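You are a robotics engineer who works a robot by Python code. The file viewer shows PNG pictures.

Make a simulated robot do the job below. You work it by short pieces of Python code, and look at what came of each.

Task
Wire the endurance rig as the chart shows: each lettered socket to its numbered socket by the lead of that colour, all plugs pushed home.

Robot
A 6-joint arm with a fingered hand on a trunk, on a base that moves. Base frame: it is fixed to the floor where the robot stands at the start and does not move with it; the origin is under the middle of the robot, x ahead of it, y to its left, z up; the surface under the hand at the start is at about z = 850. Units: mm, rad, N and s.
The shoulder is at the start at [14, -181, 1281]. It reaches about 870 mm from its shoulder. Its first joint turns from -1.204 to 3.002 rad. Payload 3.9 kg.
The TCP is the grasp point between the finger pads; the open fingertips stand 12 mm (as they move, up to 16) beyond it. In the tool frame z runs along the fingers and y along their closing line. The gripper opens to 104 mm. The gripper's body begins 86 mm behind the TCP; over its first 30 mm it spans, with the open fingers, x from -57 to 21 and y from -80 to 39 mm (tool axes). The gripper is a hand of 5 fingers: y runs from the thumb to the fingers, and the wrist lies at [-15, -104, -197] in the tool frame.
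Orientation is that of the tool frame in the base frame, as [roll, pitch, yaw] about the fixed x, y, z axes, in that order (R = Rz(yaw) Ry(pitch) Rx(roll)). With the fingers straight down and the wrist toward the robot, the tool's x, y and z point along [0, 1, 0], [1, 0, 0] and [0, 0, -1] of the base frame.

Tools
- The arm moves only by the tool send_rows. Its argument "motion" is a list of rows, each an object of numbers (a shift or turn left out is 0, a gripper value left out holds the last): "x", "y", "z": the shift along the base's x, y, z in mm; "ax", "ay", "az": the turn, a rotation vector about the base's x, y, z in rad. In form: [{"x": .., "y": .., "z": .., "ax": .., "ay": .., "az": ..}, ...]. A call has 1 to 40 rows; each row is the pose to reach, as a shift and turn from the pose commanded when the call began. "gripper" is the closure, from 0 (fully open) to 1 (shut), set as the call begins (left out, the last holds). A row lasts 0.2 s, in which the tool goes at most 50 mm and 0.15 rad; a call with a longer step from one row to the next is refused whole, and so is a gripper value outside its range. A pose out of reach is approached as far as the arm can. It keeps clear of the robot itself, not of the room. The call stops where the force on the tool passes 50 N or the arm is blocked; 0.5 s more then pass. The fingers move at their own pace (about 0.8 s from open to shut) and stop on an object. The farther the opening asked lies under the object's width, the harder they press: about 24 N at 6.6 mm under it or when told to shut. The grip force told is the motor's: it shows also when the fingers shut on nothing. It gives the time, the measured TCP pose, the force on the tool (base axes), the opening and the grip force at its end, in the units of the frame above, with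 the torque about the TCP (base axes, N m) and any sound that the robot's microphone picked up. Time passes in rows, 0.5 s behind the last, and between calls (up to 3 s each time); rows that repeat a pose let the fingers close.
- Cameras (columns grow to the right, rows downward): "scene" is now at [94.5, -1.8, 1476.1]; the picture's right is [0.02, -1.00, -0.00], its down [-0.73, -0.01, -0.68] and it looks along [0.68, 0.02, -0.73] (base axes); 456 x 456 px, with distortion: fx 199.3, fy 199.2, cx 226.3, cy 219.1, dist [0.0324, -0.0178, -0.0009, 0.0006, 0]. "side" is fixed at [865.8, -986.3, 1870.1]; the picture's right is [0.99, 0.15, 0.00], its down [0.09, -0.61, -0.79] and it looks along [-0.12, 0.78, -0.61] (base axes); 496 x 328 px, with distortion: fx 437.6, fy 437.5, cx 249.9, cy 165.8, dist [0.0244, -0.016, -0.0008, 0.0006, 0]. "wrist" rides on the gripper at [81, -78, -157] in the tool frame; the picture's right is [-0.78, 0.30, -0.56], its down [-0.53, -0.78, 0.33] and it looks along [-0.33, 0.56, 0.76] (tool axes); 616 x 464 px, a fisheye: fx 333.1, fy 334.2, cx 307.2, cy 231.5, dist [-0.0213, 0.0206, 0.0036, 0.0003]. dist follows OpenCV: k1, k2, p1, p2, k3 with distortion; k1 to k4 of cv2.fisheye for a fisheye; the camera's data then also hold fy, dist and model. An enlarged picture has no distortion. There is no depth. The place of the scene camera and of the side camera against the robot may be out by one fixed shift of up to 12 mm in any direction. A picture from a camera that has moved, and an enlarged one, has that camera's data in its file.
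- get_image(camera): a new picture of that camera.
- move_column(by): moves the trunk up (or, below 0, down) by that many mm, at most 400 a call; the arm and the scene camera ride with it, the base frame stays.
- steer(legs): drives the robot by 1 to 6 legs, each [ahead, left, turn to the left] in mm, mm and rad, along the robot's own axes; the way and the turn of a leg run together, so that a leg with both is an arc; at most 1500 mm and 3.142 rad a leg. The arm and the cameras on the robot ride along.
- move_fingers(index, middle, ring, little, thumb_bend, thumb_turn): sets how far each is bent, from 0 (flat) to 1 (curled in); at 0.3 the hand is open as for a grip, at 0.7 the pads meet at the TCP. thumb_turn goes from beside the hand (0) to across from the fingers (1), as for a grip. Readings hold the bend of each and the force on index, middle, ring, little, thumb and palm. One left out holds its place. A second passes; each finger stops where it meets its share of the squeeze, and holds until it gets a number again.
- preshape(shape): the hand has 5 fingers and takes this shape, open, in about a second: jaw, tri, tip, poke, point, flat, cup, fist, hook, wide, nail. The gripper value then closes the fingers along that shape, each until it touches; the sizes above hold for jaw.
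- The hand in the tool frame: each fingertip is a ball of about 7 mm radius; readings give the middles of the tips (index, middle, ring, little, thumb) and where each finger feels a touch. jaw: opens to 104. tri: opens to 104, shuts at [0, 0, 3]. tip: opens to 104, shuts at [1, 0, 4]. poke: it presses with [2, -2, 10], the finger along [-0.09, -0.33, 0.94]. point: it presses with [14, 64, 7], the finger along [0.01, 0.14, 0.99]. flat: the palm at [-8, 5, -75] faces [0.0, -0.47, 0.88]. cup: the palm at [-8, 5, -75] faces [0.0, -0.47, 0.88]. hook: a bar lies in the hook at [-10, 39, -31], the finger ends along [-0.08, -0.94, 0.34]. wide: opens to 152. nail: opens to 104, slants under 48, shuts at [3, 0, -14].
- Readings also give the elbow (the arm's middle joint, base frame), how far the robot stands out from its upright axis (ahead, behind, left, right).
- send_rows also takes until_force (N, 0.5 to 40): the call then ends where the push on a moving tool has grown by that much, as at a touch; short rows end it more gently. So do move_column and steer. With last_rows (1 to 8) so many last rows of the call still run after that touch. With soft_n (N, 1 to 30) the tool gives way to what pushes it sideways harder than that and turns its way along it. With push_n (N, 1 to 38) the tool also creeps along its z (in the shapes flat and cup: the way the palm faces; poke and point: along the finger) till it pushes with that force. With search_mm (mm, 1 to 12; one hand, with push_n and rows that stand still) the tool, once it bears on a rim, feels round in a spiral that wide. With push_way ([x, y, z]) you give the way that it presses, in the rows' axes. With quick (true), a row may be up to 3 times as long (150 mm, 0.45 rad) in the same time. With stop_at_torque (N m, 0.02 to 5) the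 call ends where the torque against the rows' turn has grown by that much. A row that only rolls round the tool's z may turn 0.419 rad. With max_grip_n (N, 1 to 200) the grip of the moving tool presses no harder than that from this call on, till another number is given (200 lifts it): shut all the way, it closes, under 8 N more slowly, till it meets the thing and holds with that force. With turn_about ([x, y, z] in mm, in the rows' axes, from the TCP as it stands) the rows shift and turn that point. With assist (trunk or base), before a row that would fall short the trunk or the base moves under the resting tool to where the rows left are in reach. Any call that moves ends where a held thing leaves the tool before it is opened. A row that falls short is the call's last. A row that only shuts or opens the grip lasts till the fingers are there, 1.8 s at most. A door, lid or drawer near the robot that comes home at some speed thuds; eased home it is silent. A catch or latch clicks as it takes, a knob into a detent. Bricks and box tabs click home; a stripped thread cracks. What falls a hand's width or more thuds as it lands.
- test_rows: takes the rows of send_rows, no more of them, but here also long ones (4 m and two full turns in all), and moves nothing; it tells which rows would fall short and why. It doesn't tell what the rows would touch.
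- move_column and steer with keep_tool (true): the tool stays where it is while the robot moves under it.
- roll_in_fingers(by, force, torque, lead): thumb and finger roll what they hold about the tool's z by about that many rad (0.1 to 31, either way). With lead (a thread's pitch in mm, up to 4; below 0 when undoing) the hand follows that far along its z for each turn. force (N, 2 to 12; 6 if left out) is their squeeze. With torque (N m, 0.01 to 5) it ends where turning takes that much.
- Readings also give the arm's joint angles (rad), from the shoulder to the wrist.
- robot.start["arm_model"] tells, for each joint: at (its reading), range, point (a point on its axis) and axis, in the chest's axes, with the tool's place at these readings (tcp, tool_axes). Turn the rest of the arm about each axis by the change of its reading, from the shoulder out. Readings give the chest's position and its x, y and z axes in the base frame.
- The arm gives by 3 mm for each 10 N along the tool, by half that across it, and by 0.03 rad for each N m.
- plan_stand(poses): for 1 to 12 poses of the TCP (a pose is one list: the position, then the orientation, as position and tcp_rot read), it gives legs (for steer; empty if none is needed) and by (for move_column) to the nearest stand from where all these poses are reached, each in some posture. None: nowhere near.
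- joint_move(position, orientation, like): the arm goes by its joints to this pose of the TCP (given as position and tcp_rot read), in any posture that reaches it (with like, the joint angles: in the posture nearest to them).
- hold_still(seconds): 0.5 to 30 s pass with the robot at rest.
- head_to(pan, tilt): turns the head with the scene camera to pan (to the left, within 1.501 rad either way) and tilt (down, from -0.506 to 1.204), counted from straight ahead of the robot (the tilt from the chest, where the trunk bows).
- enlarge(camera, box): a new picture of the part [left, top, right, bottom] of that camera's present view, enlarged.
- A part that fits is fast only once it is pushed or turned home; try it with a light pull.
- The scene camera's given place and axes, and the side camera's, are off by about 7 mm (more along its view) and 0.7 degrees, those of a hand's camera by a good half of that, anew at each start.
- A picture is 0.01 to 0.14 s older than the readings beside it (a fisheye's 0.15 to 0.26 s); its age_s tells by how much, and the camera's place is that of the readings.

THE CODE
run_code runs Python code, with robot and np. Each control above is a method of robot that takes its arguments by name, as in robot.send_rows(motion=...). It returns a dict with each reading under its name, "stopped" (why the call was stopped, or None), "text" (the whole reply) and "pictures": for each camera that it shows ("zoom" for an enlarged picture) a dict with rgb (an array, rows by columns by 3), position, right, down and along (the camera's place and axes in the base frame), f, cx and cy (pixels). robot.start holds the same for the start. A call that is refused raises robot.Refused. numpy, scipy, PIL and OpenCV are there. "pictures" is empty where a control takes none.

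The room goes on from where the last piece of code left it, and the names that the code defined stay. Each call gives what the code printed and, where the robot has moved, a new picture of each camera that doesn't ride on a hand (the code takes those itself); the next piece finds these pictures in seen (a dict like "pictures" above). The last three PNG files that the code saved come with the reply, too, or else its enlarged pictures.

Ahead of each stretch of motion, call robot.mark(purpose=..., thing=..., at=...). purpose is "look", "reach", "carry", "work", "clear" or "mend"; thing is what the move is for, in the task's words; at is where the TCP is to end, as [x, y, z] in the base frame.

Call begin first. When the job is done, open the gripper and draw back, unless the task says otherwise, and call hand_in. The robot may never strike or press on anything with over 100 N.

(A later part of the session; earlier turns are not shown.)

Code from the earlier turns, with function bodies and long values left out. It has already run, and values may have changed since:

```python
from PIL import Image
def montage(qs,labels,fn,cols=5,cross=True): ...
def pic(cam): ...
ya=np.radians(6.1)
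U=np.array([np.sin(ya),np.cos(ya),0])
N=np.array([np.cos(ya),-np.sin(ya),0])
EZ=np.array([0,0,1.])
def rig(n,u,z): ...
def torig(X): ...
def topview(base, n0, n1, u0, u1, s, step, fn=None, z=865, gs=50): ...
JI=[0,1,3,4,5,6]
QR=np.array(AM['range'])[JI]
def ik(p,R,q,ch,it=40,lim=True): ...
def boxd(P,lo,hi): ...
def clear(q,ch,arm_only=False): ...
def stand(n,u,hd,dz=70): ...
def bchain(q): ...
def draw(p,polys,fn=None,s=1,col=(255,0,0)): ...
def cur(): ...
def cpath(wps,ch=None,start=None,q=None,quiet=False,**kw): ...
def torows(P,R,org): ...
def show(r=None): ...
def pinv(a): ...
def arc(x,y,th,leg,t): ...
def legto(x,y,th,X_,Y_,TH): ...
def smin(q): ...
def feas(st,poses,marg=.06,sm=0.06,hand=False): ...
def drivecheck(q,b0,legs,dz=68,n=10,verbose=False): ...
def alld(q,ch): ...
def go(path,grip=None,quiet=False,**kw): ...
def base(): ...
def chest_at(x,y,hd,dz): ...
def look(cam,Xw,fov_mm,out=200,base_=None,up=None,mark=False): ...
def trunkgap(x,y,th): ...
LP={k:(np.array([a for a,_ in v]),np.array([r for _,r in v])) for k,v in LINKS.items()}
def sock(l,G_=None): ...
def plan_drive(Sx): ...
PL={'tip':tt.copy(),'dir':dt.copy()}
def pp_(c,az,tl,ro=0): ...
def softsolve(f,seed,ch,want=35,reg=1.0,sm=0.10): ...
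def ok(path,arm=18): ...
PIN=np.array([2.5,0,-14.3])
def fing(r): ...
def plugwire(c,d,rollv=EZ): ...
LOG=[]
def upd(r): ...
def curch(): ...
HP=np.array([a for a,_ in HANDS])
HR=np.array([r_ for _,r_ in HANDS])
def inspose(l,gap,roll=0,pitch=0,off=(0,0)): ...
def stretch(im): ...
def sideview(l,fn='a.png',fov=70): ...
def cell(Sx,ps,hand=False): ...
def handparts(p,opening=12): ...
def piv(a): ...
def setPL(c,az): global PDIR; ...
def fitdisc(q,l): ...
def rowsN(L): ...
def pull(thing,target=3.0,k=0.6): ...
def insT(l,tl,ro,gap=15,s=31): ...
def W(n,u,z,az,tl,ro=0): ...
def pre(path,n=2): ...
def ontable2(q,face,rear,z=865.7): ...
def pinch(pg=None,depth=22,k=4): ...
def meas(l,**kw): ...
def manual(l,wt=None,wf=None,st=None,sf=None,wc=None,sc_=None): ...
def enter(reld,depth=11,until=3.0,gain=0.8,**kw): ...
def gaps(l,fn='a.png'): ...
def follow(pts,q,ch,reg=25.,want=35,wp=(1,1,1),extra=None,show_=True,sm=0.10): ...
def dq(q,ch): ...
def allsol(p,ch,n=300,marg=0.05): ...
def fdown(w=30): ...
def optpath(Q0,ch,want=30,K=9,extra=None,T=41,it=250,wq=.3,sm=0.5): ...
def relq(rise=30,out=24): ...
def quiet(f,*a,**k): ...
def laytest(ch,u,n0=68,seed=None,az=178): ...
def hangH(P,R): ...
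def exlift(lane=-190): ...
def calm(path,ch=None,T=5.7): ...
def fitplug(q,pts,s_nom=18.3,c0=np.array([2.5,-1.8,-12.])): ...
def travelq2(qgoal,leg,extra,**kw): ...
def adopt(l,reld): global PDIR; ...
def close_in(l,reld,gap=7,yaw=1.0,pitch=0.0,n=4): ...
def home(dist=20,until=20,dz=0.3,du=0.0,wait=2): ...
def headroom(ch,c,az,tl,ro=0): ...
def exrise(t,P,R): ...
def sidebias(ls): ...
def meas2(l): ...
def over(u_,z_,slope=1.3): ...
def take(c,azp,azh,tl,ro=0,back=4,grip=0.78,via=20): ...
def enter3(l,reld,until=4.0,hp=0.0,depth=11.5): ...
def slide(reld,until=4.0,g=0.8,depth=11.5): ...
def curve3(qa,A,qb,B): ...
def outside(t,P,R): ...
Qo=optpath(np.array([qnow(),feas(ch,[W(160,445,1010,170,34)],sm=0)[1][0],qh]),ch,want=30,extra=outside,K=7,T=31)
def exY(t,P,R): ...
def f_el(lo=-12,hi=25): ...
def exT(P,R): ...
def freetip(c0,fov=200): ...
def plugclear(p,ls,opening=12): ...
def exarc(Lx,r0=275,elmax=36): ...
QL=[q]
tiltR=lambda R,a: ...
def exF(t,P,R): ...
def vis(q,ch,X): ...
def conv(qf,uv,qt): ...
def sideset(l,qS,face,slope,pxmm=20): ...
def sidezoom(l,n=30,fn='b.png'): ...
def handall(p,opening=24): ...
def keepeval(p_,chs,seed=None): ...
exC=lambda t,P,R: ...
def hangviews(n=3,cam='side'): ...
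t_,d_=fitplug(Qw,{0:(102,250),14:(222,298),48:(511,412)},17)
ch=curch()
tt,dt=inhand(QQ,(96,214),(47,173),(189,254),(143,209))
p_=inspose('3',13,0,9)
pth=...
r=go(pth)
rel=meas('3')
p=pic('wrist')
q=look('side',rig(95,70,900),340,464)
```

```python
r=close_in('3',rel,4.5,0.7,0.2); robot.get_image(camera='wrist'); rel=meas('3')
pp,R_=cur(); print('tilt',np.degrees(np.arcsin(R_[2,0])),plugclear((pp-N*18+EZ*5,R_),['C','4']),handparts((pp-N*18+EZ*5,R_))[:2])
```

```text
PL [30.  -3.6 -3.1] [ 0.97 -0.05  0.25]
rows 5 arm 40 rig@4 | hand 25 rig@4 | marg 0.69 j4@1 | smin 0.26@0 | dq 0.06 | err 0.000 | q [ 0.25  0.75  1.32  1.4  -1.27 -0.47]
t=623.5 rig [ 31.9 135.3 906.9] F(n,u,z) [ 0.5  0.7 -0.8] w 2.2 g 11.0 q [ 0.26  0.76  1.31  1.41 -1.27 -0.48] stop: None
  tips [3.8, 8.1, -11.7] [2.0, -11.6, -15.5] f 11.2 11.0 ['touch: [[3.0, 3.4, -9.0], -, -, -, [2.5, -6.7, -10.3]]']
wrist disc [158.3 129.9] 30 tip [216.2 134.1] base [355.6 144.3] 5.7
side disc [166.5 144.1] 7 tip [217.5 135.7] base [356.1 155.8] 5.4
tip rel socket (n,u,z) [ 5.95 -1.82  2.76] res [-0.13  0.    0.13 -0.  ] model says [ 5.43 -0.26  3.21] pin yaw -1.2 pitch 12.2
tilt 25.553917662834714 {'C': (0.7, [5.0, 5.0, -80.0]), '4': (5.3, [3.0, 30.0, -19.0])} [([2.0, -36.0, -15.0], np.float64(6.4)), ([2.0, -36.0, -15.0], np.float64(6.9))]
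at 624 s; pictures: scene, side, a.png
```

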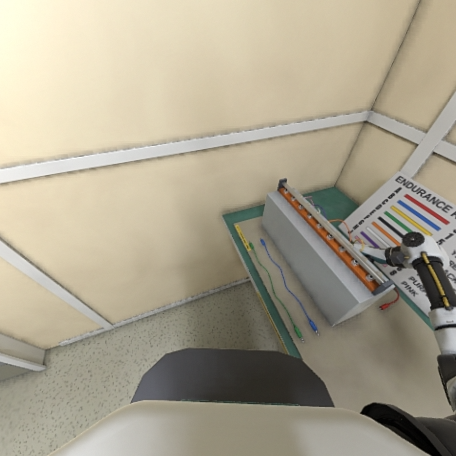

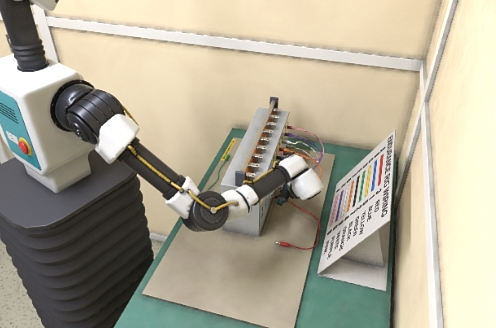

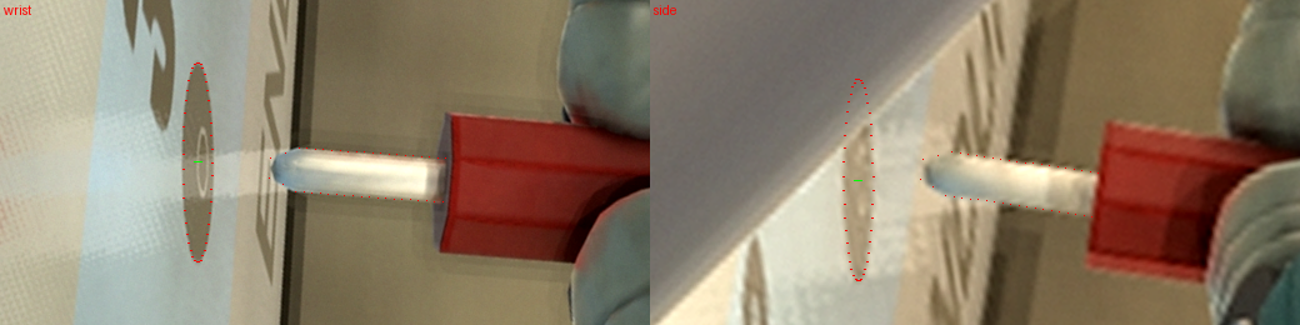

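```python
robot.mark(purpose='work',thing='red plug into socket 3',at=(cur()[0]-N*19).tolist())
dep=slide(rel,until=4.0,g=0.9,depth=9.5)
robot.get_image(camera='wrist'); sideview('3')
```

```text
t=624.9 rig [ 23.4 134.5 903.5] F(n,u,z) [ 2.  -1.1  0. ] w 2.2 g 14.4 q [ 0.23  0.75  1.35  1.4  -1.26 -0.45] stop: stopped in row 5: the force on the tool changed by as much as was asked; the commanded pose now lies on the row's line, as far along as the tool got
  tips [2.7, 8.2, -11.8] [0.8, -12.2, -15.4] f 15.4 15.4 ['touch: [[0.6, 3.9, -8.3], -, -, -, [2.7, -6.7, -8.5]]']
moved [-8.5 -0.8 -3.4] pin in by 2.5 [([2.0, -36.0, -15.0], np.float64(6.9)), ([2.0, -36.0, -15.0], np.float64(7.4)), ([2.0, -36.0, -15.0], np.float64(8.9))]
at 625 s; pictures: scene, side, a.png
```

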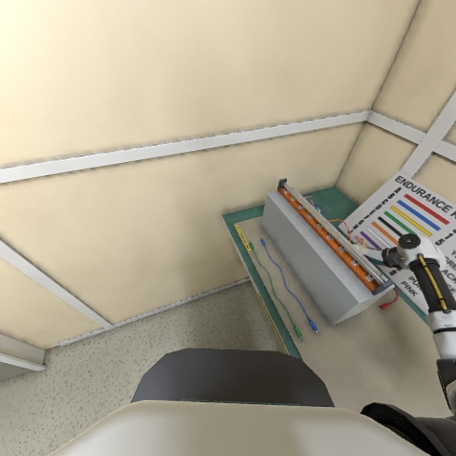

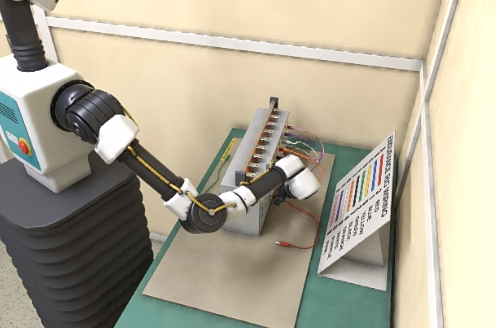

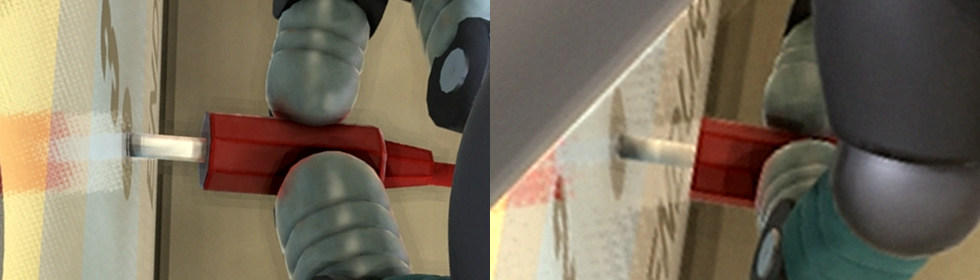

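```python
def about(steps,pt=PIN,**kw):
    """steps: (dn,du,dz,dtilt) of the pinch point"""
    pp,R_=cur(); P_=[];Rs=[]
    for dn,du,dz,a in steps:
        Rn=tiltR(R_,a); P_.append(pp+R_@pt+N*dn+U*du+EZ*dz-Rn@pt); Rs.append(Rn)
    r=upd(robot.send_rows(motion=torows(np.array(P_),np.array(Rs),(pp,R_)),**kw)); show(r); fing(r); p2,R2=cur(); print('pinch moved',(np.array([N,U,EZ])@(p2+R2@pt-pp-R_@pt)).round(1),'tilt %.1f'%np.degrees(np.arcsin(R2[2,0]))); return r
r=about([(0,-0.3,1.8,1.2),(-0.3,-0.6,3.6,2.5),(-1,-0.8,5,3.6),(-2.5,-0.8,5.3,4),(-4.5,-0.8,5.3,4)],until_force=5)
robot.get_image(camera='wrist'); sideview('3')
```

```text
t=626.7 rig [ 20.3 135.2 908.3] F(n,u,z) [ 1.7 -0.3 -1.4] w 0.4 g 23.4 q [ 0.26  0.75  1.3   1.46 -1.3  -0.46] stop: stopped in row 5: the force on the tool changed by as much as was asked; the commanded pose now lies on the row's line, as far along as the tool got
  tips [3.3, 8.2, -12.4] [0.1, -10.7, -15.5] f 24.3 22.6 ['touch: [[3.7, 3.8, -7.5], -, -, -, [1.2, -6.7, -9.3]]']
pinch moved [-2.2  0.7  4.5] tilt 29.3
at 627 s; pictures: scene, side, a.png
```

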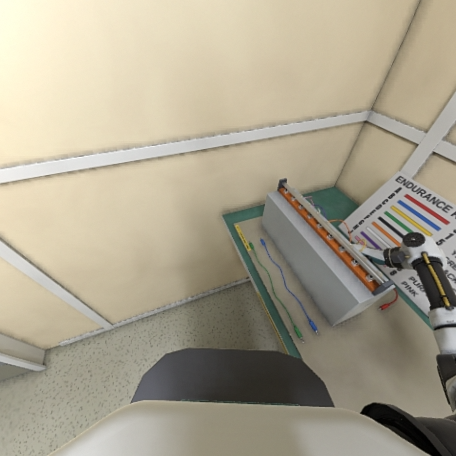

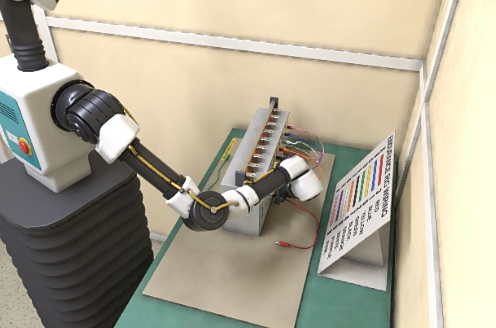

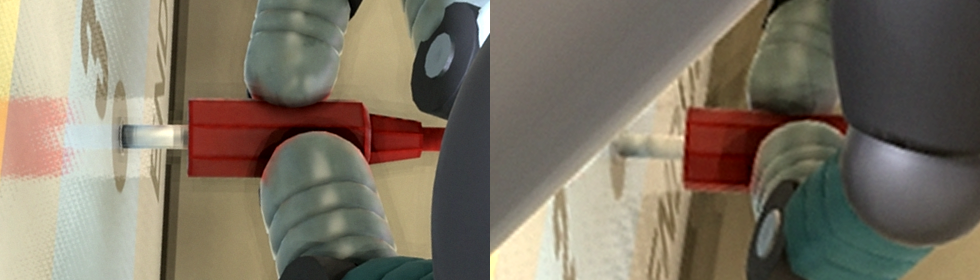

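```python
r=about([(-1.5,0,0,0),(-3,-0.2,-0.2,0),(-4.5,-0.4,-0.3,0),(-6,-0.5,-0.4,0),(-7.5,-0.5,-0.4,0)],until_force=7)
robot.get_image(camera='wrist'); sideview('3')
pp,R_=cur(); print(plugclear((pp-N*6,R_),['C','4']),handparts((pp-N*6,R_))[:2])
```

```text
t=628.2 rig [ 19.8 135.1 909.2] F(n,u,z) [ 3.6  0.2 -0.8] w 0.4 g 23.9 q [ 0.25  0.75  1.31  1.46 -1.29 -0.46] stop: stopped in row 5: the force on the tool changed by as much as was asked; the commanded pose now lies on the row's line, as far along as the tool got
  tips [3.5, 8.1, -11.6] [0.1, -10.7, -15.5] f 24.7 24.0 ['touch: [[1.6, 4.0, -8.2], -, -, -, [1.0, -7.0, -9.5]]']
pinch moved [-0.6 -0.2  0.9] tilt 29.3
{'C': (7.1, [5.0, 5.0, -80.0]), '4': (3.9, [3.0, 30.0, -19.0])} [([2.0, -36.0, -15.0], np.float64(7.2)), ([2.0, -36.0, -15.0], np.float64(7.7))]
at 628 s; pictures: scene, side, a.png
```

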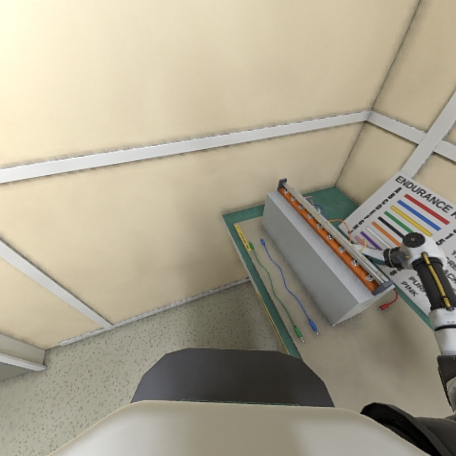

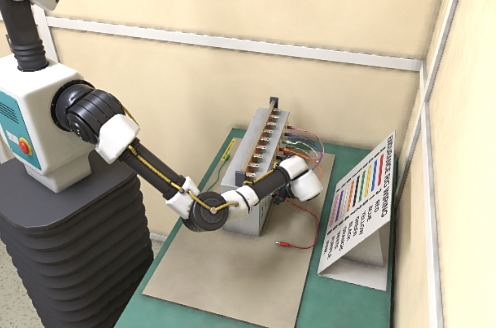

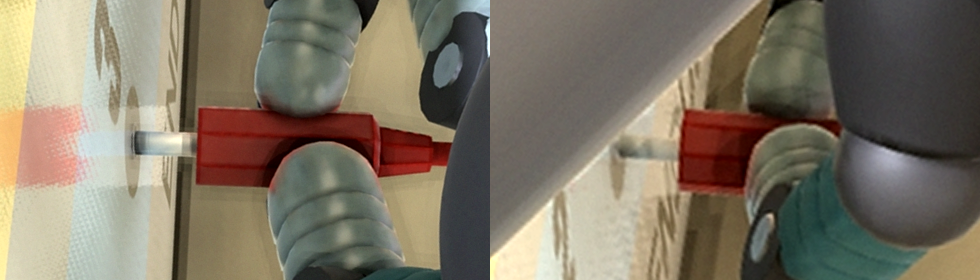

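```python
r=about([(0,-0.3,0.9,0),(-1,-0.5,1.8,0),(-3,-0.6,2,0),(-5,-0.7,2,0),(-7,-0.8,2,0),(-9,-0.8,2,0)],until_force=9)
robot.get_image(camera='wrist'); sideview('3')
```

```text
t=629.7 rig [ 14.4 134.9 909.9] F(n,u,z) [11.   1.9 -1.6] w 0.3 g 24.0 q [ 0.22  0.76  1.36  1.47 -1.27 -0.43] stop: None
  tips [3.5, 8.1, -11.6] [0.1, -10.7, -15.5] f 25.4 24.0 ['touch: [[3.1, 4.3, -7.8], -, -, -, [1.4, -6.7, -9.3]]']
pinch moved [-5.3 -0.2  0.7] tilt 29.3
at 630 s; pictures: scene, side, a.png
```

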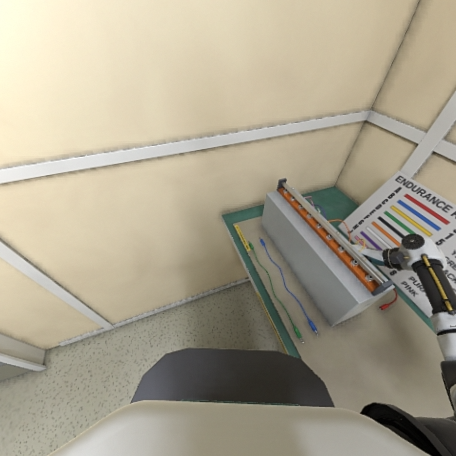

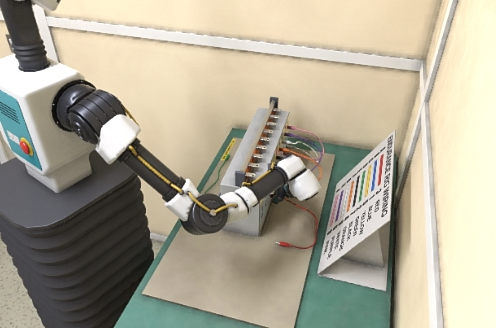

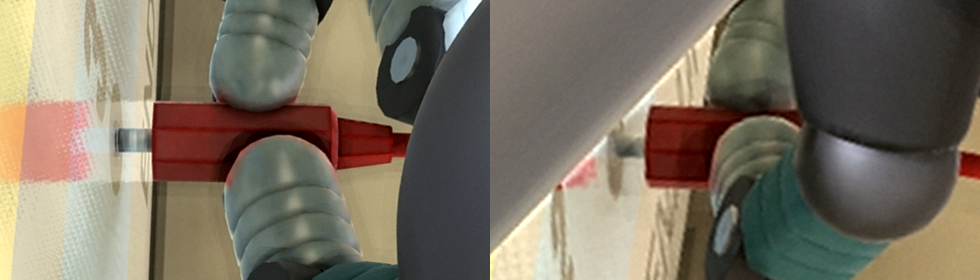

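```python
r=about([(-2,-0.2,0,0),(-4,-0.4,0,0),(-6,-0.6,0,0),(-8,-0.8,0,0),(-10,-1,0,0),(-10,-1,0,0)],until_force=16)
robot.get_image(camera='wrist'); gaps('3')
```

```text
t=631.1 rig [  8.7 132.8 911.4] F(n,u,z) [18.5  2.  -1.7] w 0.2 g 24.2 q [ 0.19  0.77  1.4   1.46 -1.25 -0.39] stop: None
  tips [3.5, 8.1, -11.6] [-0.5, -10.7, -15.1] f 26.4 24.7 ['touch: [[1.4, 5.1, -8.2], -, -, -, [-0.5, -6.3, -9.3]]', 'heard: snap']
pinch moved [-5.7 -2.1  1.5] tilt 29.4
at 631 s; pictures: scene, side, a.png
```

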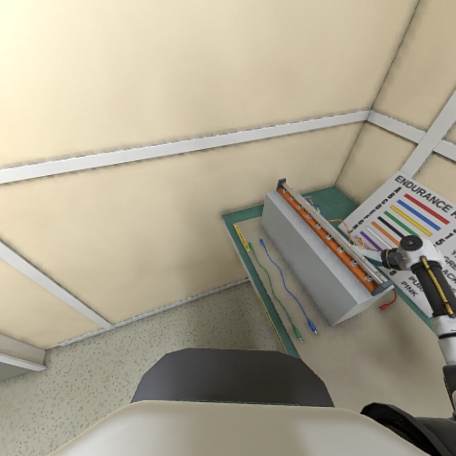

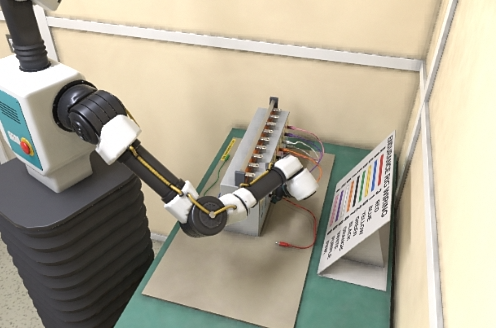

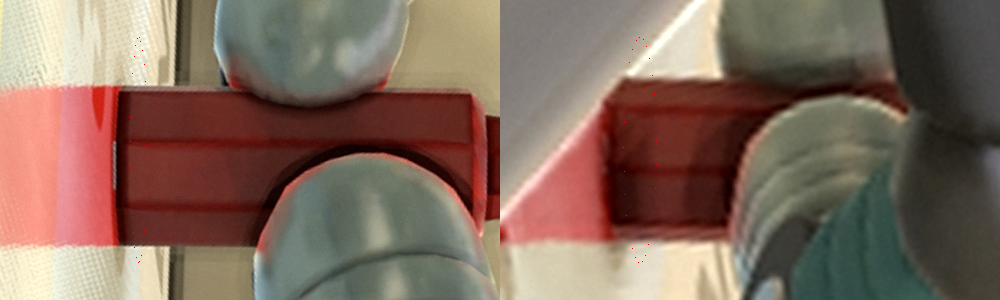

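```python
r=pull('red plug in socket 3',3,0.67); robot.get_image(camera='wrist'); gaps('3')
print(sidebias(['1','2']).round(1))
p=pic('side'); topview(p,-300,260,-150,450,1.6,None,'b.png',865,50)
```

```text
t=632.1 rig [  9.9 135.  910.8] F(n,u,z) [-5.6 -0.3 -1.7] w 0.3 g 24.0 q [ 0.22  0.76  1.35  1.47 -1.28 -0.44] stop: None
  tips [3.7, 7.8, -12.3] [1.2, -10.9, -14.0] f 24.3 24.4 ['touch: [[3.5, 4.5, -7.8], -, -, -, [0.7, -7.5, -9.5]]']
[[-15.5   3.5  35.2]
 [-15.5   5.5  35.1]]
at 632 s; pictures: scene, side, a.png, b.png
```

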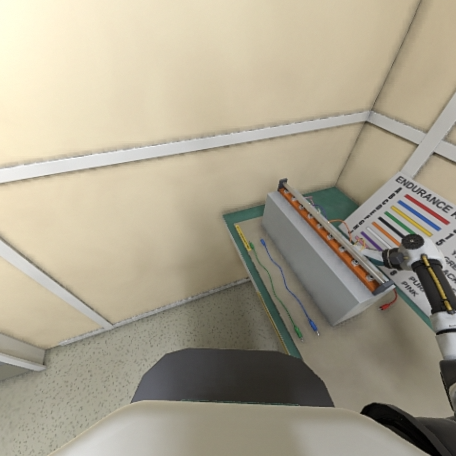

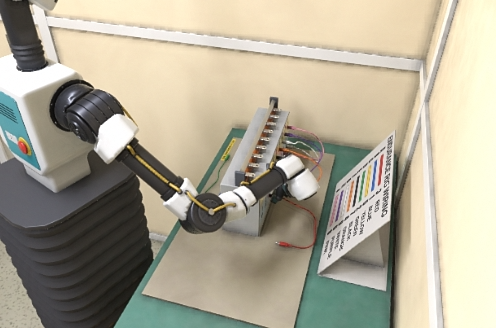

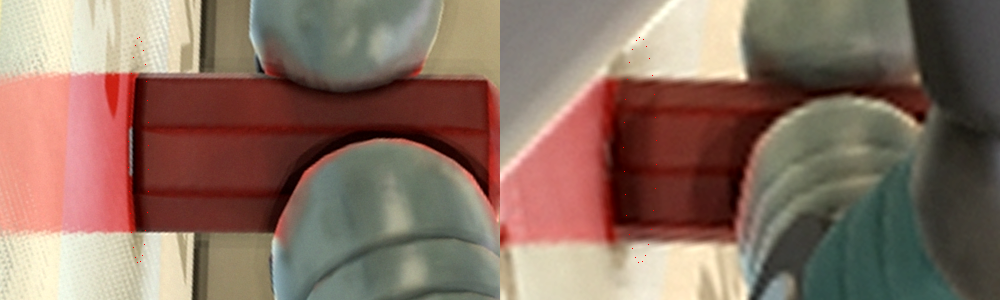

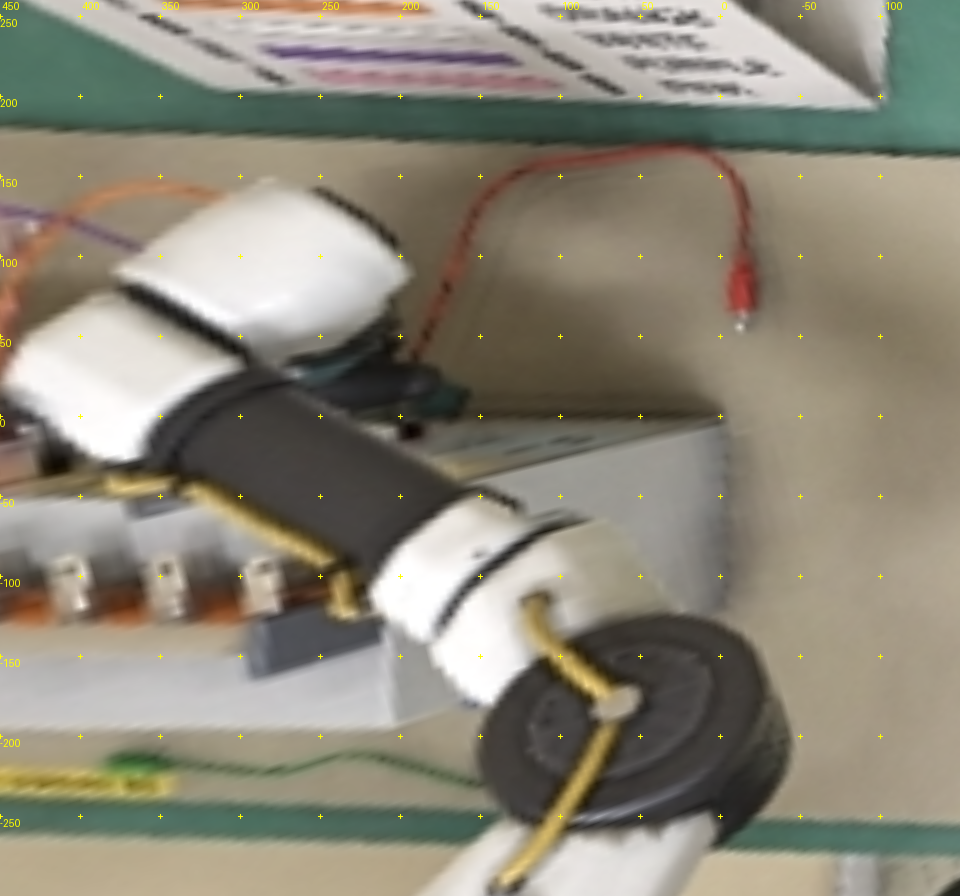

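```python
for i,e in enumerate(LOG):
    P=torig(np.array(e['position']))
    if P[0]<-60 or P[2]>1250:
        cp=np.array(e['chest position']); ax=np.array(e['chest axes'])
        print(i,P.round(0),np.array(e['joint angles'])[JI].round(2),torig(cp)[:2].round(0),round(np.degrees(np.arctan2(ax[0][1],ax[0][0])+ya)))
print(len(LOG)); print(np.array(Qo).round(2) if np.array(Qo).size<100 else np.array(Qo)[::max(1,len(Qo)//10)].round(2))
```

```text
45 [-196.  264.  915.] [-0.96  0.42  2.27 -0.59 -0.95  2.14] [-601.  127.] 74
46 [-187.  267.  870.] [-0.88  0.35  2.09 -0.64 -0.84  2.17] [-601.  127.] 74
47 [-190.  264.  854.] [-0.86  0.32  2.04 -0.66 -0.81  2.17] [-601.  127.] 74
48 [-190.  264.  853.] [-0.86  0.31  2.04 -0.66 -0.81  2.17] [-601.  126.] 74
49 [-253.  487. 1221.] [ 0.5   0.91  2.33  1.34 -1.69  0.72] [-598.  129.] 74
50 [-253.  487. 1221.] [ 0.5   0.91  2.33  1.34 -1.69  0.72] [-598.  129.] 74
51 [-253.  487. 1221.] [ 0.5   0.91  2.33  1.34 -1.69  0.72] [-598.  129.] 74
52 [-253.  487. 1221.] [ 0.5   0.91  2.33  1.34 -1.69  0.72] [-598.  129.] 74
53 [   8.  364. 1449.] [ 1.15  1.38  1.31  1.98 -1.8  -0.2 ] [-597.  127.] 74
54 [   8.  362. 1448.] [ 1.18  1.12  1.52  1.76 -1.73 -0.  ] [-533.   24.] 74
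122 [  -4.  499. 1403.] [ 0.79  1.53  1.3   2.44 -1.88  0.21] [-508.  215.] 83
123 [  -4.  499. 1403.] [ 0.79  1.52  1.3   2.43 -1.89  0.21] [-508.  215.] 83
124 [  -4.  499. 1403.] [ 0.79  1.52  1.3   2.43 -1.89  0.21] [-508.  215.] 83
125 [  -4.  499. 1403.] [ 0.79  1.52  1.3   2.43 -1.89  0.21] [-508.  215.] 83
126 [  14.  126. 1405.] [ 0.79  1.52  1.3   2.43 -1.89  0.21] [-529.  -76.] 74
191
[[-0.23  1.42  0.84  2.7  -1.45 -0.86]
 [-0.24  1.42  0.82  2.67 -1.39 -0.86]
 [-0.24  1.42  0.81  2.64 -1.33 -0.87]
 [-0.25  1.42  0.79  2.61 -1.27 -0.87]
 [-0.26  1.4   0.8   2.58 -1.2  -0.87]
 [-0.28  1.38  0.83  2.55 -1.14 -0.87]
 [-0.3   1.36  0.85  2.52 -1.07 -0.87]
 [-0.32  1.33  0.88  2.5  -1.01 -0.87]
 [-0.34  1.31  0.9   2.47 -0.94 -0.87]
 [-0.36  1.28  0.93  2.44 -0.87 -0.87]]
at 632 s; pictures: none, as the robot has not moved
```

```python
for i in range(40,58):
    e=LOG[i]; P=torig(np.array(e['position'])); cp=np.array(e['chest position']); ax=np.array(e['chest axes'])
    print(i,P.round(0),np.array(e['joint angles'])[JI].round(2),torig(cp)[:2].round(0),round(np.degrees(np.arctan2(ax[0][1],ax[0][0])+ya)))
cG=rig(-213,365,865.7)
q=look('side',cG,90,500); q['rgb']=stretch(q['rgb']); q2=look('scene',cG,90,500); q2['rgb']=stretch(q2['rgb'])
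montage([dict(rgb=np.array(draw(x,plugwire(cG,pinv(90))))) for x in (q,q2)],['side','scene'],'a.png',2); QG=[q,q2]
qL=np.array([-0.86,0.32,2.04,-0.66,-0.81,2.17])
def near(S,p,seed=qL):
    c=stand(*S,68) if len(S)==3 else S; q,e=ik(p[0],p[1],seed,c,80)
    if e>1e-2: return '      .       '
    return '%3d/%.2f/%.2f'%(min(99,clear(q,c,True)[0]),smin(q)[0],np.minimum(q-QR[:,0],QR[:,1]-q).min())
pG=pp_(cG+2.5*EZ-4.5*U,90,30,0); pGh=(pG[0]+EZ*60,pG[1])
for hd in (66,74,82):
  for n in (-540,-580,-620):
    print(hd,n,[(u,near((n,u,hd),pG),near((n,u,hd),pGh)) for u in (100,180,260)])
```

```text
40 [ 60. 247. 902.] [-0.27  1.28  1.14  1.92 -1.05 -0.55] [-600.  128.] 74
41 [ 39. 322. 992.] [ 0.07  1.24  1.18  1.82 -1.4  -0.47] [-598.  129.] 74
42 [ 20. 324. 993.] [-0.15  1.38  1.35  1.97 -1.19 -0.43] [-599.  127.] 74
43 [  9. 324. 993.] [-0.39  1.56  1.43  2.2  -0.99 -0.48] [-591.  128.] 74
44 [ 11. 324. 993.] [-0.24  1.44  1.39  2.05 -1.12 -0.44] [-599.  128.] 74
45 [-196.  264.  915.] [-0.96  0.42  2.27 -0.59 -0.95  2.14] [-601.  127.] 74
46 [-187.  267.  870.] [-0.88  0.35  2.09 -0.64 -0.84  2.17] [-601.  127.] 74
47 [-190.  264.  854.] [-0.86  0.32  2.04 -0.66 -0.81  2.17] [-601.  127.] 74
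48 [-190.  264.  853.] [-0.86  0.31  2.04 -0.66 -0.81  2.17] [-601.  126.] 74
49 [-253.  487. 1221.] [ 0.5   0.91  2.33  1.34 -1.69  0.72] [-598.  129.] 74
50 [-253.  487. 1221.] [ 0.5   0.91  2.33  1.34 -1.69  0.72] [-598.  129.] 74
51 [-253.  487. 1221.] [ 0.5   0.91  2.33  1.34 -1.69  0.72] [-598.  129.] 74
52 [-253.  487. 1221.] [ 0.5   0.91  2.33  1.34 -1.69  0.72] [-598.  129.] 74
53 [   8.  364. 1449.] [ 1.15  1.38  1.31  1.98 -1.8  -0.2 ] [-597.  127.] 74
54 [   8.  362. 1448.] [ 1.18  1.12  1.52  1.76 -1.73 -0.  ] [-533.   24.] 74
55 [  11.  227. 1244.] [ 0.4   1.46  1.41  2.18 -1.92  0.38] [-534.   24.] 74
56 [ 111.  210. 1077.] [ 0.24  1.31  1.16  1.82 -1.65 -0.34] [-533.   24.] 74
57 [ 74. 230. 932.] [-0.2   1.25  1.18  2.24 -1.04 -0.78] [-534.   23.] 74
66 -540 [(100, ' 68/0.29/0.04', '      .       '), (180, ' 68/0.28/0.10', '      .       '), (260, ' 68/0.24/0.24', ' 99/0.30/0.14')]
66 -580 [(100, ' 68/0.33/0.17', ' 99/0.37/0.11'), (180, ' 68/0.32/0.27', ' 99/0.36/0.21'), (260, ' 68/0.28/0.41', ' 99/0.31/0.22')]
66 -620 [(100, ' 68/0.35/0.31', ' 99/0.39/0.27'), (180, ' 68/0.35/0.43', ' 99/0.38/0.35'), (260, ' 68/0.30/0.44', ' 99/0.28/0.25')]
74 -540 [(100, ' 68/0.32/0.15', ' 99/0.35/0.06'), (180, ' 68/0.29/0.21', ' 99/0.33/0.11'), (260, ' 68/0.23/0.27', ' 99/0.26/0.20')]
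74 -580 [(100, ' 68/0.35/0.29', ' 99/0.38/0.25'), (180, ' 68/0.32/0.38', ' 99/0.36/0.29'), (260, ' 68/0.26/0.29', ' 99/0.26/0.22')]
74 -620 [(100, ' 68/0.37/0.44', ' 99/0.39/0.44'), (180, ' 68/0.34/0.52', ' 99/0.34/0.31'), (260, ' 68/0.28/0.29', ' 99/0.22/0.20')]
82 -540 [(100, ' 68/0.34/0.26', ' 99/0.36/0.20'), (180, ' 68/0.30/0.30', ' 99/0.33/0.23'), (260, ' 68/0.24/0.17', ' 99/0.25/0.10')]
82 -580 [(100, ' 69/0.36/0.42', ' 99/0.38/0.38'), (180, ' 68/0.33/0.43', ' 99/0.34/0.25'), (260, ' 68/0.27/0.16', ' 99/0.24/0.07')]
82 -620 [(100, ' 68/0.38/0.58', ' 99/0.37/0.40'), (180, ' 68/0.34/0.42', ' 99/0.28/0.28'), (260, ' 69/0.28/0.14', ' 99/0.19/0.00')]
at 632 s; pictures: a.png
```

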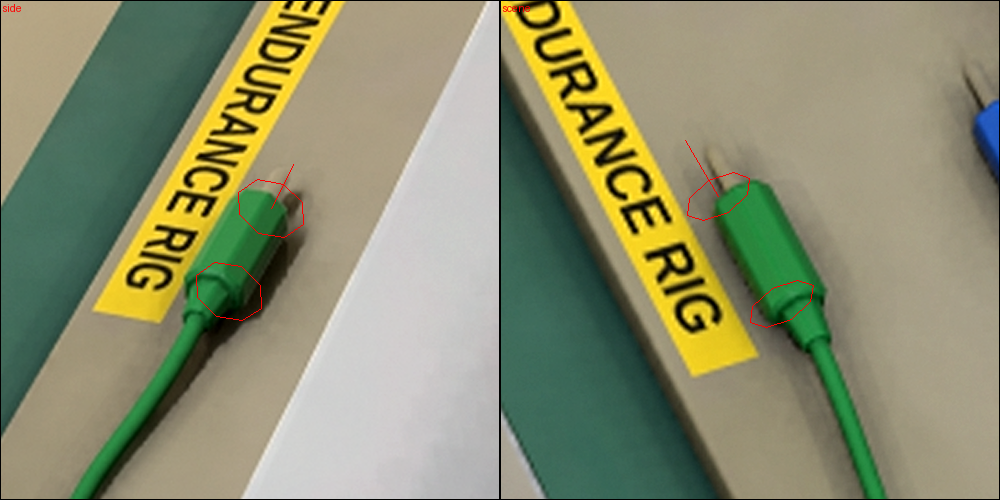

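```python
for hd in (67.5,74,80,86):
  for n in (-517,-560,-600):
    print(hd,n,[(u,near((n,u,hd),pG),near((n,u,hd),pGh)) for u in (-126,-60,20)])
```

```text
67.5 -517 [(-126, ' 68/0.31/0.02', '      .       '), (-60, '      .       ', '      .       '), (20, '      .       ', '      .       ')]
67.5 -560 [(-126, ' 68/0.31/0.10', ' 99/0.36/0.05'), (-60, ' 68/0.33/0.09', ' 99/0.37/0.03'), (20, ' 68/0.32/0.09', ' 99/0.36/0.02')]
67.5 -600 [(-126, ' 68/0.30/0.17', ' 99/0.37/0.13'), (-60, ' 68/0.33/0.18', ' 99/0.39/0.13'), (20, ' 68/0.34/0.20', ' 99/0.39/0.16')]
74 -517 [(-126, ' 68/0.34/0.10', ' 99/0.38/0.04'), (-60, ' 68/0.34/0.07', ' 99/0.38/0.01'), (20, ' 68/0.33/0.06', '      .       ')]
74 -560 [(-126, ' 68/0.34/0.18', ' 99/0.39/0.14'), (-60, ' 68/0.35/0.18', ' 99/0.40/0.13'), (20, ' 68/0.35/0.19', ' 99/0.38/0.13')]
74 -600 [(-126, ' 68/0.34/0.26', ' 99/0.40/0.23'), (-60, ' 68/0.36/0.27', ' 99/0.41/0.24'), (20, ' 68/0.37/0.31', ' 99/0.40/0.28')]
80 -517 [(-126, ' 68/0.36/0.17', ' 99/0.41/0.13'), (-60, ' 68/0.37/0.16', ' 99/0.40/0.10'), (20, ' 68/0.35/0.14', ' 99/0.37/0.07')]
80 -560 [(-126, ' 68/0.36/0.27', ' 99/0.42/0.24'), (-60, ' 68/0.38/0.27', ' 99/0.42/0.23'), (20, ' 68/0.37/0.28', ' 99/0.40/0.24')]
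80 -600 [(-126, ' 68/0.36/0.35', ' 99/0.42/0.34'), (-60, ' 68/0.38/0.37', ' 99/0.43/0.36'), (20, ' 68/0.38/0.41', ' 99/0.41/0.40')]
86 -517 [(-126, ' 68/0.39/0.26', ' 99/0.43/0.23'), (-60, ' 68/0.39/0.24', ' 99/0.42/0.20'), (20, ' 68/0.37/0.22', ' 99/0.39/0.17')]
86 -560 [(-126, ' 68/0.39/0.36', ' 99/0.44/0.34'), (-60, ' 68/0.40/0.36', ' 99/0.43/0.35'), (20, ' 68/0.39/0.37', ' 99/0.40/0.35')]
86 -600 [(-126, ' 68/0.39/0.45', ' 99/0.44/0.45'), (-60, ' 68/0.41/0.47', ' 99/0.44/0.48'), (20, ' 68/0.40/0.51', ' 99/0.41/0.53')]
at 632 s; pictures: none, as the robot has not moved
```

```python
SG_=(-518,-124,80); cG_=stand(*SG_,68); ch=curch()
print('D',cell(cG_,[insT('D',24,6,gap=15,s=33),insT('D',24,6,gap=-15,s=33)]),'lay',laytest(cG_,78,50,seed=QL[1])[:3],'pick',headroom(cG_,rig(75,78,865.7),180,28))
pp,R_=cur()
pout=(pp+N*52+EZ*26-U*45,R_)
o=keepeval(pout,[chest_at(*arc(*base(),legto(*base(),*rig(SG_[0],SG_[1],0)[:2],np.radians(80)-ya),t),68) for t in np.linspace(0,1,7)]); print(o[:3],o[3][-1].round(2))
for hd in (77,78,79):
    o2=keepeval(pout,[stand(-518,-124,h,68) for h in np.linspace(67.5,hd,6)]); print(hd,None if o2 is None else o2[:3])
phG=pp_(cG+30*EZ-4.5*U,90,30,0); qhG,e=ik(*phG,qL,cG_,80); dq(qhG,cG_)
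print(robot.test_rows.__doc__)
```

```text
D  67/0.16 lay ([8, 0, 0, 0], np.float64(0.1), 107) pick  46/0.18 h100 
(70, np.float64(0.13060784096632733), np.float64(0.40938670466193905)) [-0.42  1.38  1.27  2.45 -0.9  -0.83]
77 (70, np.float64(0.17135008422233233), np.float64(0.67776260840262))
78 (70, np.float64(0.1586455584983032), np.float64(0.6107133275450018))
79 (70, np.float64(0.1450109484837369), np.float64(0.5154009871183538))
[-213.  365.  882.] az   93 el  16 z [ 0.   0.5 -0.9] [ 0.21 -0.24  1.34 -0.92 -1.07  1.81] (39, 'table', 5) [0.38]
None
at 632 s; pictures: none, as the robot has not moved
```

```python
PDIR=np.array([np.cos(np.radians(28)),0,np.sin(np.radians(28))])
q0=o[3][-1]
print(alld(np.array([qhG,qL]),cG_)[0].min(1))
def guide(pts,q,ch,reg=20,want=40):
    Q=[]
    for n,u,z,az in pts:
        def f(P_,R_):
            d=R_@PDIR; el=np.degrees(np.arcsin(d[:,2])); a=(np.degrees(np.arctan2(d@U,d@N))-az+180)%360-180
            return np.c_[(torig(P_)-[n,u,z])*.5,a*.4,np.maximum(-15-el,0),np.maximum(el-40,0)*.5,np.maximum(R_[:,2,2]+.3,0)*100]
        q=softsolve(f,q,ch,want=want,reg=reg); Q.append(q); dq(q,ch)
    return np.array(Q)
Ga=guide([(65,75,1000,178),(45,100,1120,175),(-20,180,1200,165),(-110,270,1200,145)],q0,cG_)
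print()
Gb=guide([(-215,360,950,92),(-215,350,1040,100),(-195,335,1120,115),(-150,300,1180,135)],qhG,cG_)
```

```text
[-101.61  -26.04]
[ 65.  77. 997.] az -179 el  10 z [-0.6 -0.1 -0.8] [-0.36  1.46  1.17  2.53 -1.17 -0.75] (80, 'rig', 5) [0.1]
[  45.  103. 1116.] az -177 el  31 z [-0.9 -0.  -0.5] [-0.15  1.48  1.05  2.74 -1.5  -0.54] (97, 'chart', 4) [0.1]
[ -17.  179. 1198.] az  180 el  39 z [-0.9  0.  -0.4] [-0.01  1.51  1.31  2.76 -1.32 -0.18] (111, 'bar', 5) [0.1]
[-105.  263. 1200.] az  166 el  45 z [-0.9  0.2 -0.3] [-0.04  1.47  1.7   2.7  -0.75  0.07] (60, 'bar', 5) [0.11]

[-211.  376.  951.] az   68 el -25 z [-0.   0.1 -1. ] [ 0.7  -0.24  0.92 -0.79 -1.8   1.86] (50, 'rig', 5) [0.35]
[-211.  370. 1040.] az   69 el -23 z [ 0.1  0.1 -1. ] [ 0.72 -0.28  1.13 -0.97 -1.91  1.65] (72, 'rig', 5) [0.41]
[-191.  354. 1124.] az   84 el -21 z [ 0.1  0.1 -1. ] [ 0.71 -0.27  1.47 -0.98 -1.91  1.2 ] (109, 'bar', 5) [0.51]
[-149.  314. 1186.] az   99 el -20 z [ 0.1  0.2 -1. ] [ 0.7  -0.17  1.81 -0.87 -1.91  0.75] (132, 'bar', 5) [0.48]
at 632 s; pictures: none, as the robot has not moved
```

```python
def selfd(q):
    q=np.atleast_2d(q); Ts,ax,pt,tp,tR=bchain(q);Ps=[];rs=[];ids=[]
    for k,(a,r) in LP.items(): Ps.append(np.einsum('nij,mj->nmi',Ts[k][0],a)+Ts[k][1][:,None]);rs.append(r);ids+=[k]*len(r)
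    Ps.append(np.einsum('nij,mj->nmi',tR,HP)+tp[:,None]);rs.append(HR);ids+=[5]*len(HR)
    Pc=np.concatenate(Ps,1);r=np.concatenate(rs);ids=np.array(ids);F=Pc.reshape(-1,3)
    sd=np.minimum(boxd(F,[-90,-100,-1200],[130,110,-250])-50,boxd(F,[-110,-120,-250],[110,120,300])).reshape(Pc.shape[:2])-r;sd[:,ids<2]=999
    return sd.min(1)
print('black pick',selfd(qL),'green here',selfd(qhG))
for q in allsol(pG,cG_): print(q.round(2),selfd(q).round(),clear(q,cG_,True),smin(q).round(2))
def near(S,p,seed=qL):
    c=stand(*S,68) if len(S)==3 else S; q,e=ik(p[0],p[1],seed,c,80)
    if e>1e-2: return '      .        '
    return '%4d/%.2f/%.2f'%(min(99,selfd(q)[0]),smin(q)[0],np.minimum(q-QR[:,0],QR[:,1]-q).min())
for hd in (74,82,90):
  for n in (-520,-570,-620):
    print(hd,n,[(u,near((n,u,hd),pG)) for u in (-60,20,100,180,260)])
```

```text
black pick [55.44] green here [-101.61]
[ 0.21 -0.23  1.25 -0.94 -1.01  1.9 ] [-101.] (68, 'table', 4) [0.36]
[ 0.19 -0.01  1.56  2.53  1.19 -1.5 ] [-52.] (69, 'table', 4) [-0.45]
74 -520 [(-60, '-149/0.34/0.08'), (20, '-154/0.33/0.07'), (100, '-136/0.30/0.07'), (180, '-107/0.27/0.12'), (260, ' -57/0.21/0.23')]
74 -570 [(-60, '-112/0.35/0.20'), (20, '-107/0.35/0.22'), (100, ' -94/0.34/0.26'), (180, ' -53/0.31/0.34'), (260, '   1/0.26/0.28')]
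74 -620 [(-60, ' -73/0.36/0.32'), (20, ' -59/0.37/0.36'), (100, ' -34/0.37/0.44'), (180, '   7/0.34/0.52'), (260, '  55/0.28/0.29')]
82 -520 [(-60, '-115/0.37/0.19'), (20, '-120/0.36/0.18'), (100, '-110/0.33/0.18'), (180, ' -80/0.28/0.21'), (260, ' -39/0.23/0.16')]
82 -570 [(-60, ' -72/0.39/0.32'), (20, ' -67/0.38/0.34'), (100, ' -55/0.36/0.38'), (180, '  -6/0.32/0.43'), (260, '  15/0.26/0.17')]
82 -620 [(-60, ' -29/0.40/0.45'), (20, ' -13/0.40/0.50'), (100, '  10/0.38/0.58'), (180, '  48/0.34/0.42'), (260, '  72/0.28/0.14')]
90 -520 [(-60, ' -76/0.40/0.31'), (20, ' -83/0.38/0.29'), (100, ' -77/0.35/0.28'), (180, ' -55/0.30/0.28'), (260, ' -33/0.25/0.07')]
90 -570 [(-60, ' -29/0.41/0.46'), (20, ' -24/0.40/0.47'), (100, ' -12/0.37/0.49'), (180, '  12/0.33/0.31'), (260, '  23/0.28/0.05')]
90 -620 [(-60, '  17/0.42/0.60'), (20, '  34/0.41/0.65'), (100, '  57/0.39/0.55'), (180, '  68/0.34/0.27'), (260, '  81/0.29/0.01')]
at 632 s; pictures: none, as the robot has not moved
```

```python
for hd in (85,92,100,108):
  for n in (-580,-610,-640,-670):
    print(hd,n,[(u,near((n,u,hd),pG),round(trunkgap(*rig(n,u,0)[:2],np.radians(hd)-ya)[1])) for u in (-100,-40,20)])
```

```text
85 -580 [(-100, ' -50/0.39/0.39', 38), (-40, ' -46/0.40/0.40', 96), (20, ' -40/0.39/0.42', 154)]
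85 -610 [(-100, ' -26/0.40/0.46', 30), (-40, ' -18/0.40/0.49', 88), (20, '  -6/0.40/0.52', 146)]
85 -640 [(-100, '  -3/0.40/0.53', 22), (-40, '   9/0.41/0.57', 80), (20, '  26/0.41/0.62', 138)]
85 -670 [(-100, '  18/0.40/0.60', 14), (-40, '  35/0.41/0.65', 72), (20, '  56/0.41/0.72', 130)]
92 -580 [(-100, ' -10/0.42/0.51', 38), (-40, '  -6/0.42/0.52', 96), (20, '  -1/0.41/0.54', 154)]
92 -610 [(-100, '  14/0.42/0.59', 30), (-40, '  24/0.42/0.62', 88), (20, '  35/0.41/0.65', 146)]
92 -640 [(-100, '  39/0.42/0.66', 22), (-40, '  53/0.43/0.71', 80), (20, '  70/0.42/0.70', 138)]
92 -670 [(-100, '  62/0.42/0.74', 14), (-40, '  81/0.43/0.80', 72), (20, '  99/0.42/0.73', 130)]
100 -580 [(-100, '  37/0.44/0.66', 38), (-40, '  41/0.43/0.67', 96), (20, '  43/0.42/0.61', 154)]
100 -610 [(-100, '  65/0.44/0.74', 30), (-40, '  74/0.43/0.75', 88), (20, '  82/0.41/0.62', 146)]
100 -640 [(-100, '  91/0.44/0.83', 22), (-40, '  99/0.43/0.74', 80), (20, '  99/0.40/0.58', 138)]
100 -670 [(-100, '  99/0.44/0.82', 14), (-40, '  99/0.42/0.69', 72), (20, '  99/0.37/0.53', 130)]
108 -580 [(-100, '  88/0.44/0.70', 38), (-40, '  89/0.41/0.61', 96), (20, '  83/0.39/0.49', 154)]
108 -610 [(-100, '  99/0.43/0.65', 30), (-40, '  99/0.39/0.54', 88), (20, '  99/0.36/0.42', 146)]
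108 -640 [(-100, '  99/0.41/0.60', 22), (-40, '  99/0.36/0.46', 80), (20, '  99/0.32/0.30', 138)]
108 -670 [(-100, '  99/0.39/0.55', 14), (-40, '  99/0.33/0.37', 72), (20, '  99/0.27/0.18', 130)]
at 632 s; pictures: none, as the robot has not moved
```

```python
SG_=(-572,-100,105); cG_=stand(*SG_,68)
print(near(SG_,pG),near(SG_,phG),np.round(trunkgap(*rig(SG_[0],SG_[1],0)[:2],np.radians(105)-ya)))
qhG,e=ik(*phG,qL,cG_,80); dq(qhG,cG_); print('elbow/self',selfd(qhG))
leg=plan_drive(SG_)
Gb=guide([(-215,365,950,95),(-215,370,1040,115),(-215,375,1120,140),(-215,380,1190,165),(-215,385,1220,190),(-215,390,1230,215)],qhG,cG_)
print(selfd(Gb).round())
for q in Gb[2:]: dq(q,ch); print('   ',drivecheck(q,base(),[leg],n=24))
```

```text
61/0.45/0.72   71/0.44/0.64 [72. 40.]
[-213.  365.  882.] az   90 el   2 z [-0.   0.5 -0.9] [-0.22  0.36  1.76 -0.44 -1.36  2.18] (39, 'table', 5) [0.44]
elbow/self [71.21]
leg [23.017, 57.172, 0.653] gaps [20, 32, 40, 49, 59, 69, 72] ((-96, 'rig', 5, np.float64(0.5)), 20, 29)
[-215.  366.  949.] az   93 el   8 z [ 0.1  0.6 -0.8] [-0.27  0.4   1.94 -0.53 -1.41  2.16] (53, 'rig', 5) [0.39]
[-215.  371. 1039.] az  107 el  11 z [ 0.1  0.7 -0.7] [-0.36  0.54  2.12 -0.65 -1.36  2.07] (46, 'rig', 2) [0.29]
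[-219.  375. 1119.] az  119 el   8 z [ 0.2  0.8 -0.6] [-0.43  0.68  2.2  -0.85 -1.32  1.97] (39, 'rig', 2) [0.21]
[-226.  376. 1184.] az  121 el   6 z [ 0.4  0.8 -0.4] [-0.41  0.72  2.19 -1.11 -1.29  1.88] (34, 'rig', 2) [0.22]
[-232.  377. 1210.] az  122 el   9 z [ 0.4  0.9 -0.3] [-0.38  0.73  2.19 -1.17 -1.29  1.91] (31, 'bar', 2) [0.22]
[-235.  379. 1218.] az  123 el  10 z [ 0.4  0.9 -0.3] [-0.36  0.73  2.19 -1.17 -1.29  1.91] (29, 'rig', 2) [0.22]
[ 83. 119. 128. 137. 139. 141.]
[  52.   39. 1118.] az   81 el   8 z [ 0.7  0.5 -0.6] [-0.43  0.68  2.2  -0.85 -1.32  1.97] (12, 'bar', 5) [0.21]
    ((8, 'bar', 5, np.float64(0.1)), 20, 29)
[  47.   44. 1183.] az   84 el   6 z [ 0.8  0.4 -0.4] [-0.41  0.72  2.19 -1.11 -1.29  1.88] (27, 'rig', 3) [0.22]
    ((26, 'rig', 3, np.float64(0.0)), 20, 29)
[  43.   49. 1209.] az   84 el   9 z [ 0.8  0.4 -0.3] [-0.38  0.73  2.19 -1.17 -1.29  1.91] (30, 'rig', 3) [0.22]
    ((26, 'rig', 2, np.float64(0.7)), 20, 29)
[  42.   52. 1217.] az   85 el  10 z [ 0.8  0.5 -0.3] [-0.36  0.73  2.19 -1.17 -1.29  1.91] (32, 'bar', 3) [0.22]
    ((26, 'rig', 2, np.float64(0.7)), 20, 29)
at 632 s; pictures: none, as the robot has not moved
```

```python
qT=np.array([0.35,1.25,1.55,1.9,-1.8,0.2]); dq(qT,ch); dq(qT,cG_); print(drivecheck(qT,base(),[leg],n=24))
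for f in np.linspace(0,1,9): q=qT+(qhG-qT)*f; print(selfd(q).round(),end=' '); dq(q,cG_)
```

```text
[  23.   29. 1148.] az  172 el  12 z [-0.7 -0.3 -0.7] [ 0.35  1.25  1.55  1.9  -1.8   0.2 ] (114, 'bar', 5) [0.18]
[-236.  350. 1149.] az -150 el  12 z [-0.3 -0.7 -0.7] [ 0.35  1.25  1.55  1.9  -1.8   0.2 ] (89, 'bar', 2) [0.18]
((36, 'bar', 5, np.float64(0.6)), 20, 29)
[308.] [-236.  350. 1149.] az -150 el  12 z [-0.3 -0.7 -0.7] [ 0.35  1.25  1.55  1.9  -1.8   0.2 ] (89, 'bar', 2) [0.18]
[281.] [-234.  367. 1081.] az -167 el   5 z [-0.4 -0.6 -0.7] [ 0.28  1.14  1.58  1.61 -1.75  0.45] (53, 'rig', 5) [0.19]
[254.] [-230.  380. 1020.] az  177 el  -5 z [-0.4 -0.6 -0.7] [ 0.21  1.03  1.6   1.31 -1.69  0.69] (22, 'rig', 5) [0.21]
[226.] [-225.  388.  966.] az  162 el -14 z [-0.5 -0.4 -0.8] [ 0.14  0.92  1.63  1.02 -1.64  0.94] (15, 'rig', 5) [0.24]
[198.] [-219.  393.  923.] az  145 el -20 z [-0.4 -0.3 -0.9] [ 0.07  0.81  1.66  0.73 -1.58  1.19] (13, 'rig', 5) [0.28]
[170.] [-213.  393.  893.] az  128 el -21 z [-0.4 -0.1 -0.9] [-0.    0.69  1.68  0.44 -1.53  1.44] (15, 'rig', 5) [0.33]
[139.] [-209.  388.  876.] az  112 el -17 z [-0.3  0.1 -1. ] [-0.07  0.58  1.71  0.14 -1.47  1.68] (23, 'rig', 5) [0.37]
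[106.] [-208.  379.  873.] az   99 el  -9 z [-0.1  0.3 -0.9] [-0.14  0.47  1.74 -0.15 -1.42  1.93] (35, 'rig', 5) [0.41]
[71.] [-213.  365.  882.] az   90 el   2 z [-0.   0.5 -0.9] [-0.22  0.36  1.76 -0.44 -1.36  2.18] (39, 'table', 5) [0.44]
at 632 s; pictures: none, as the robot has not moved
```

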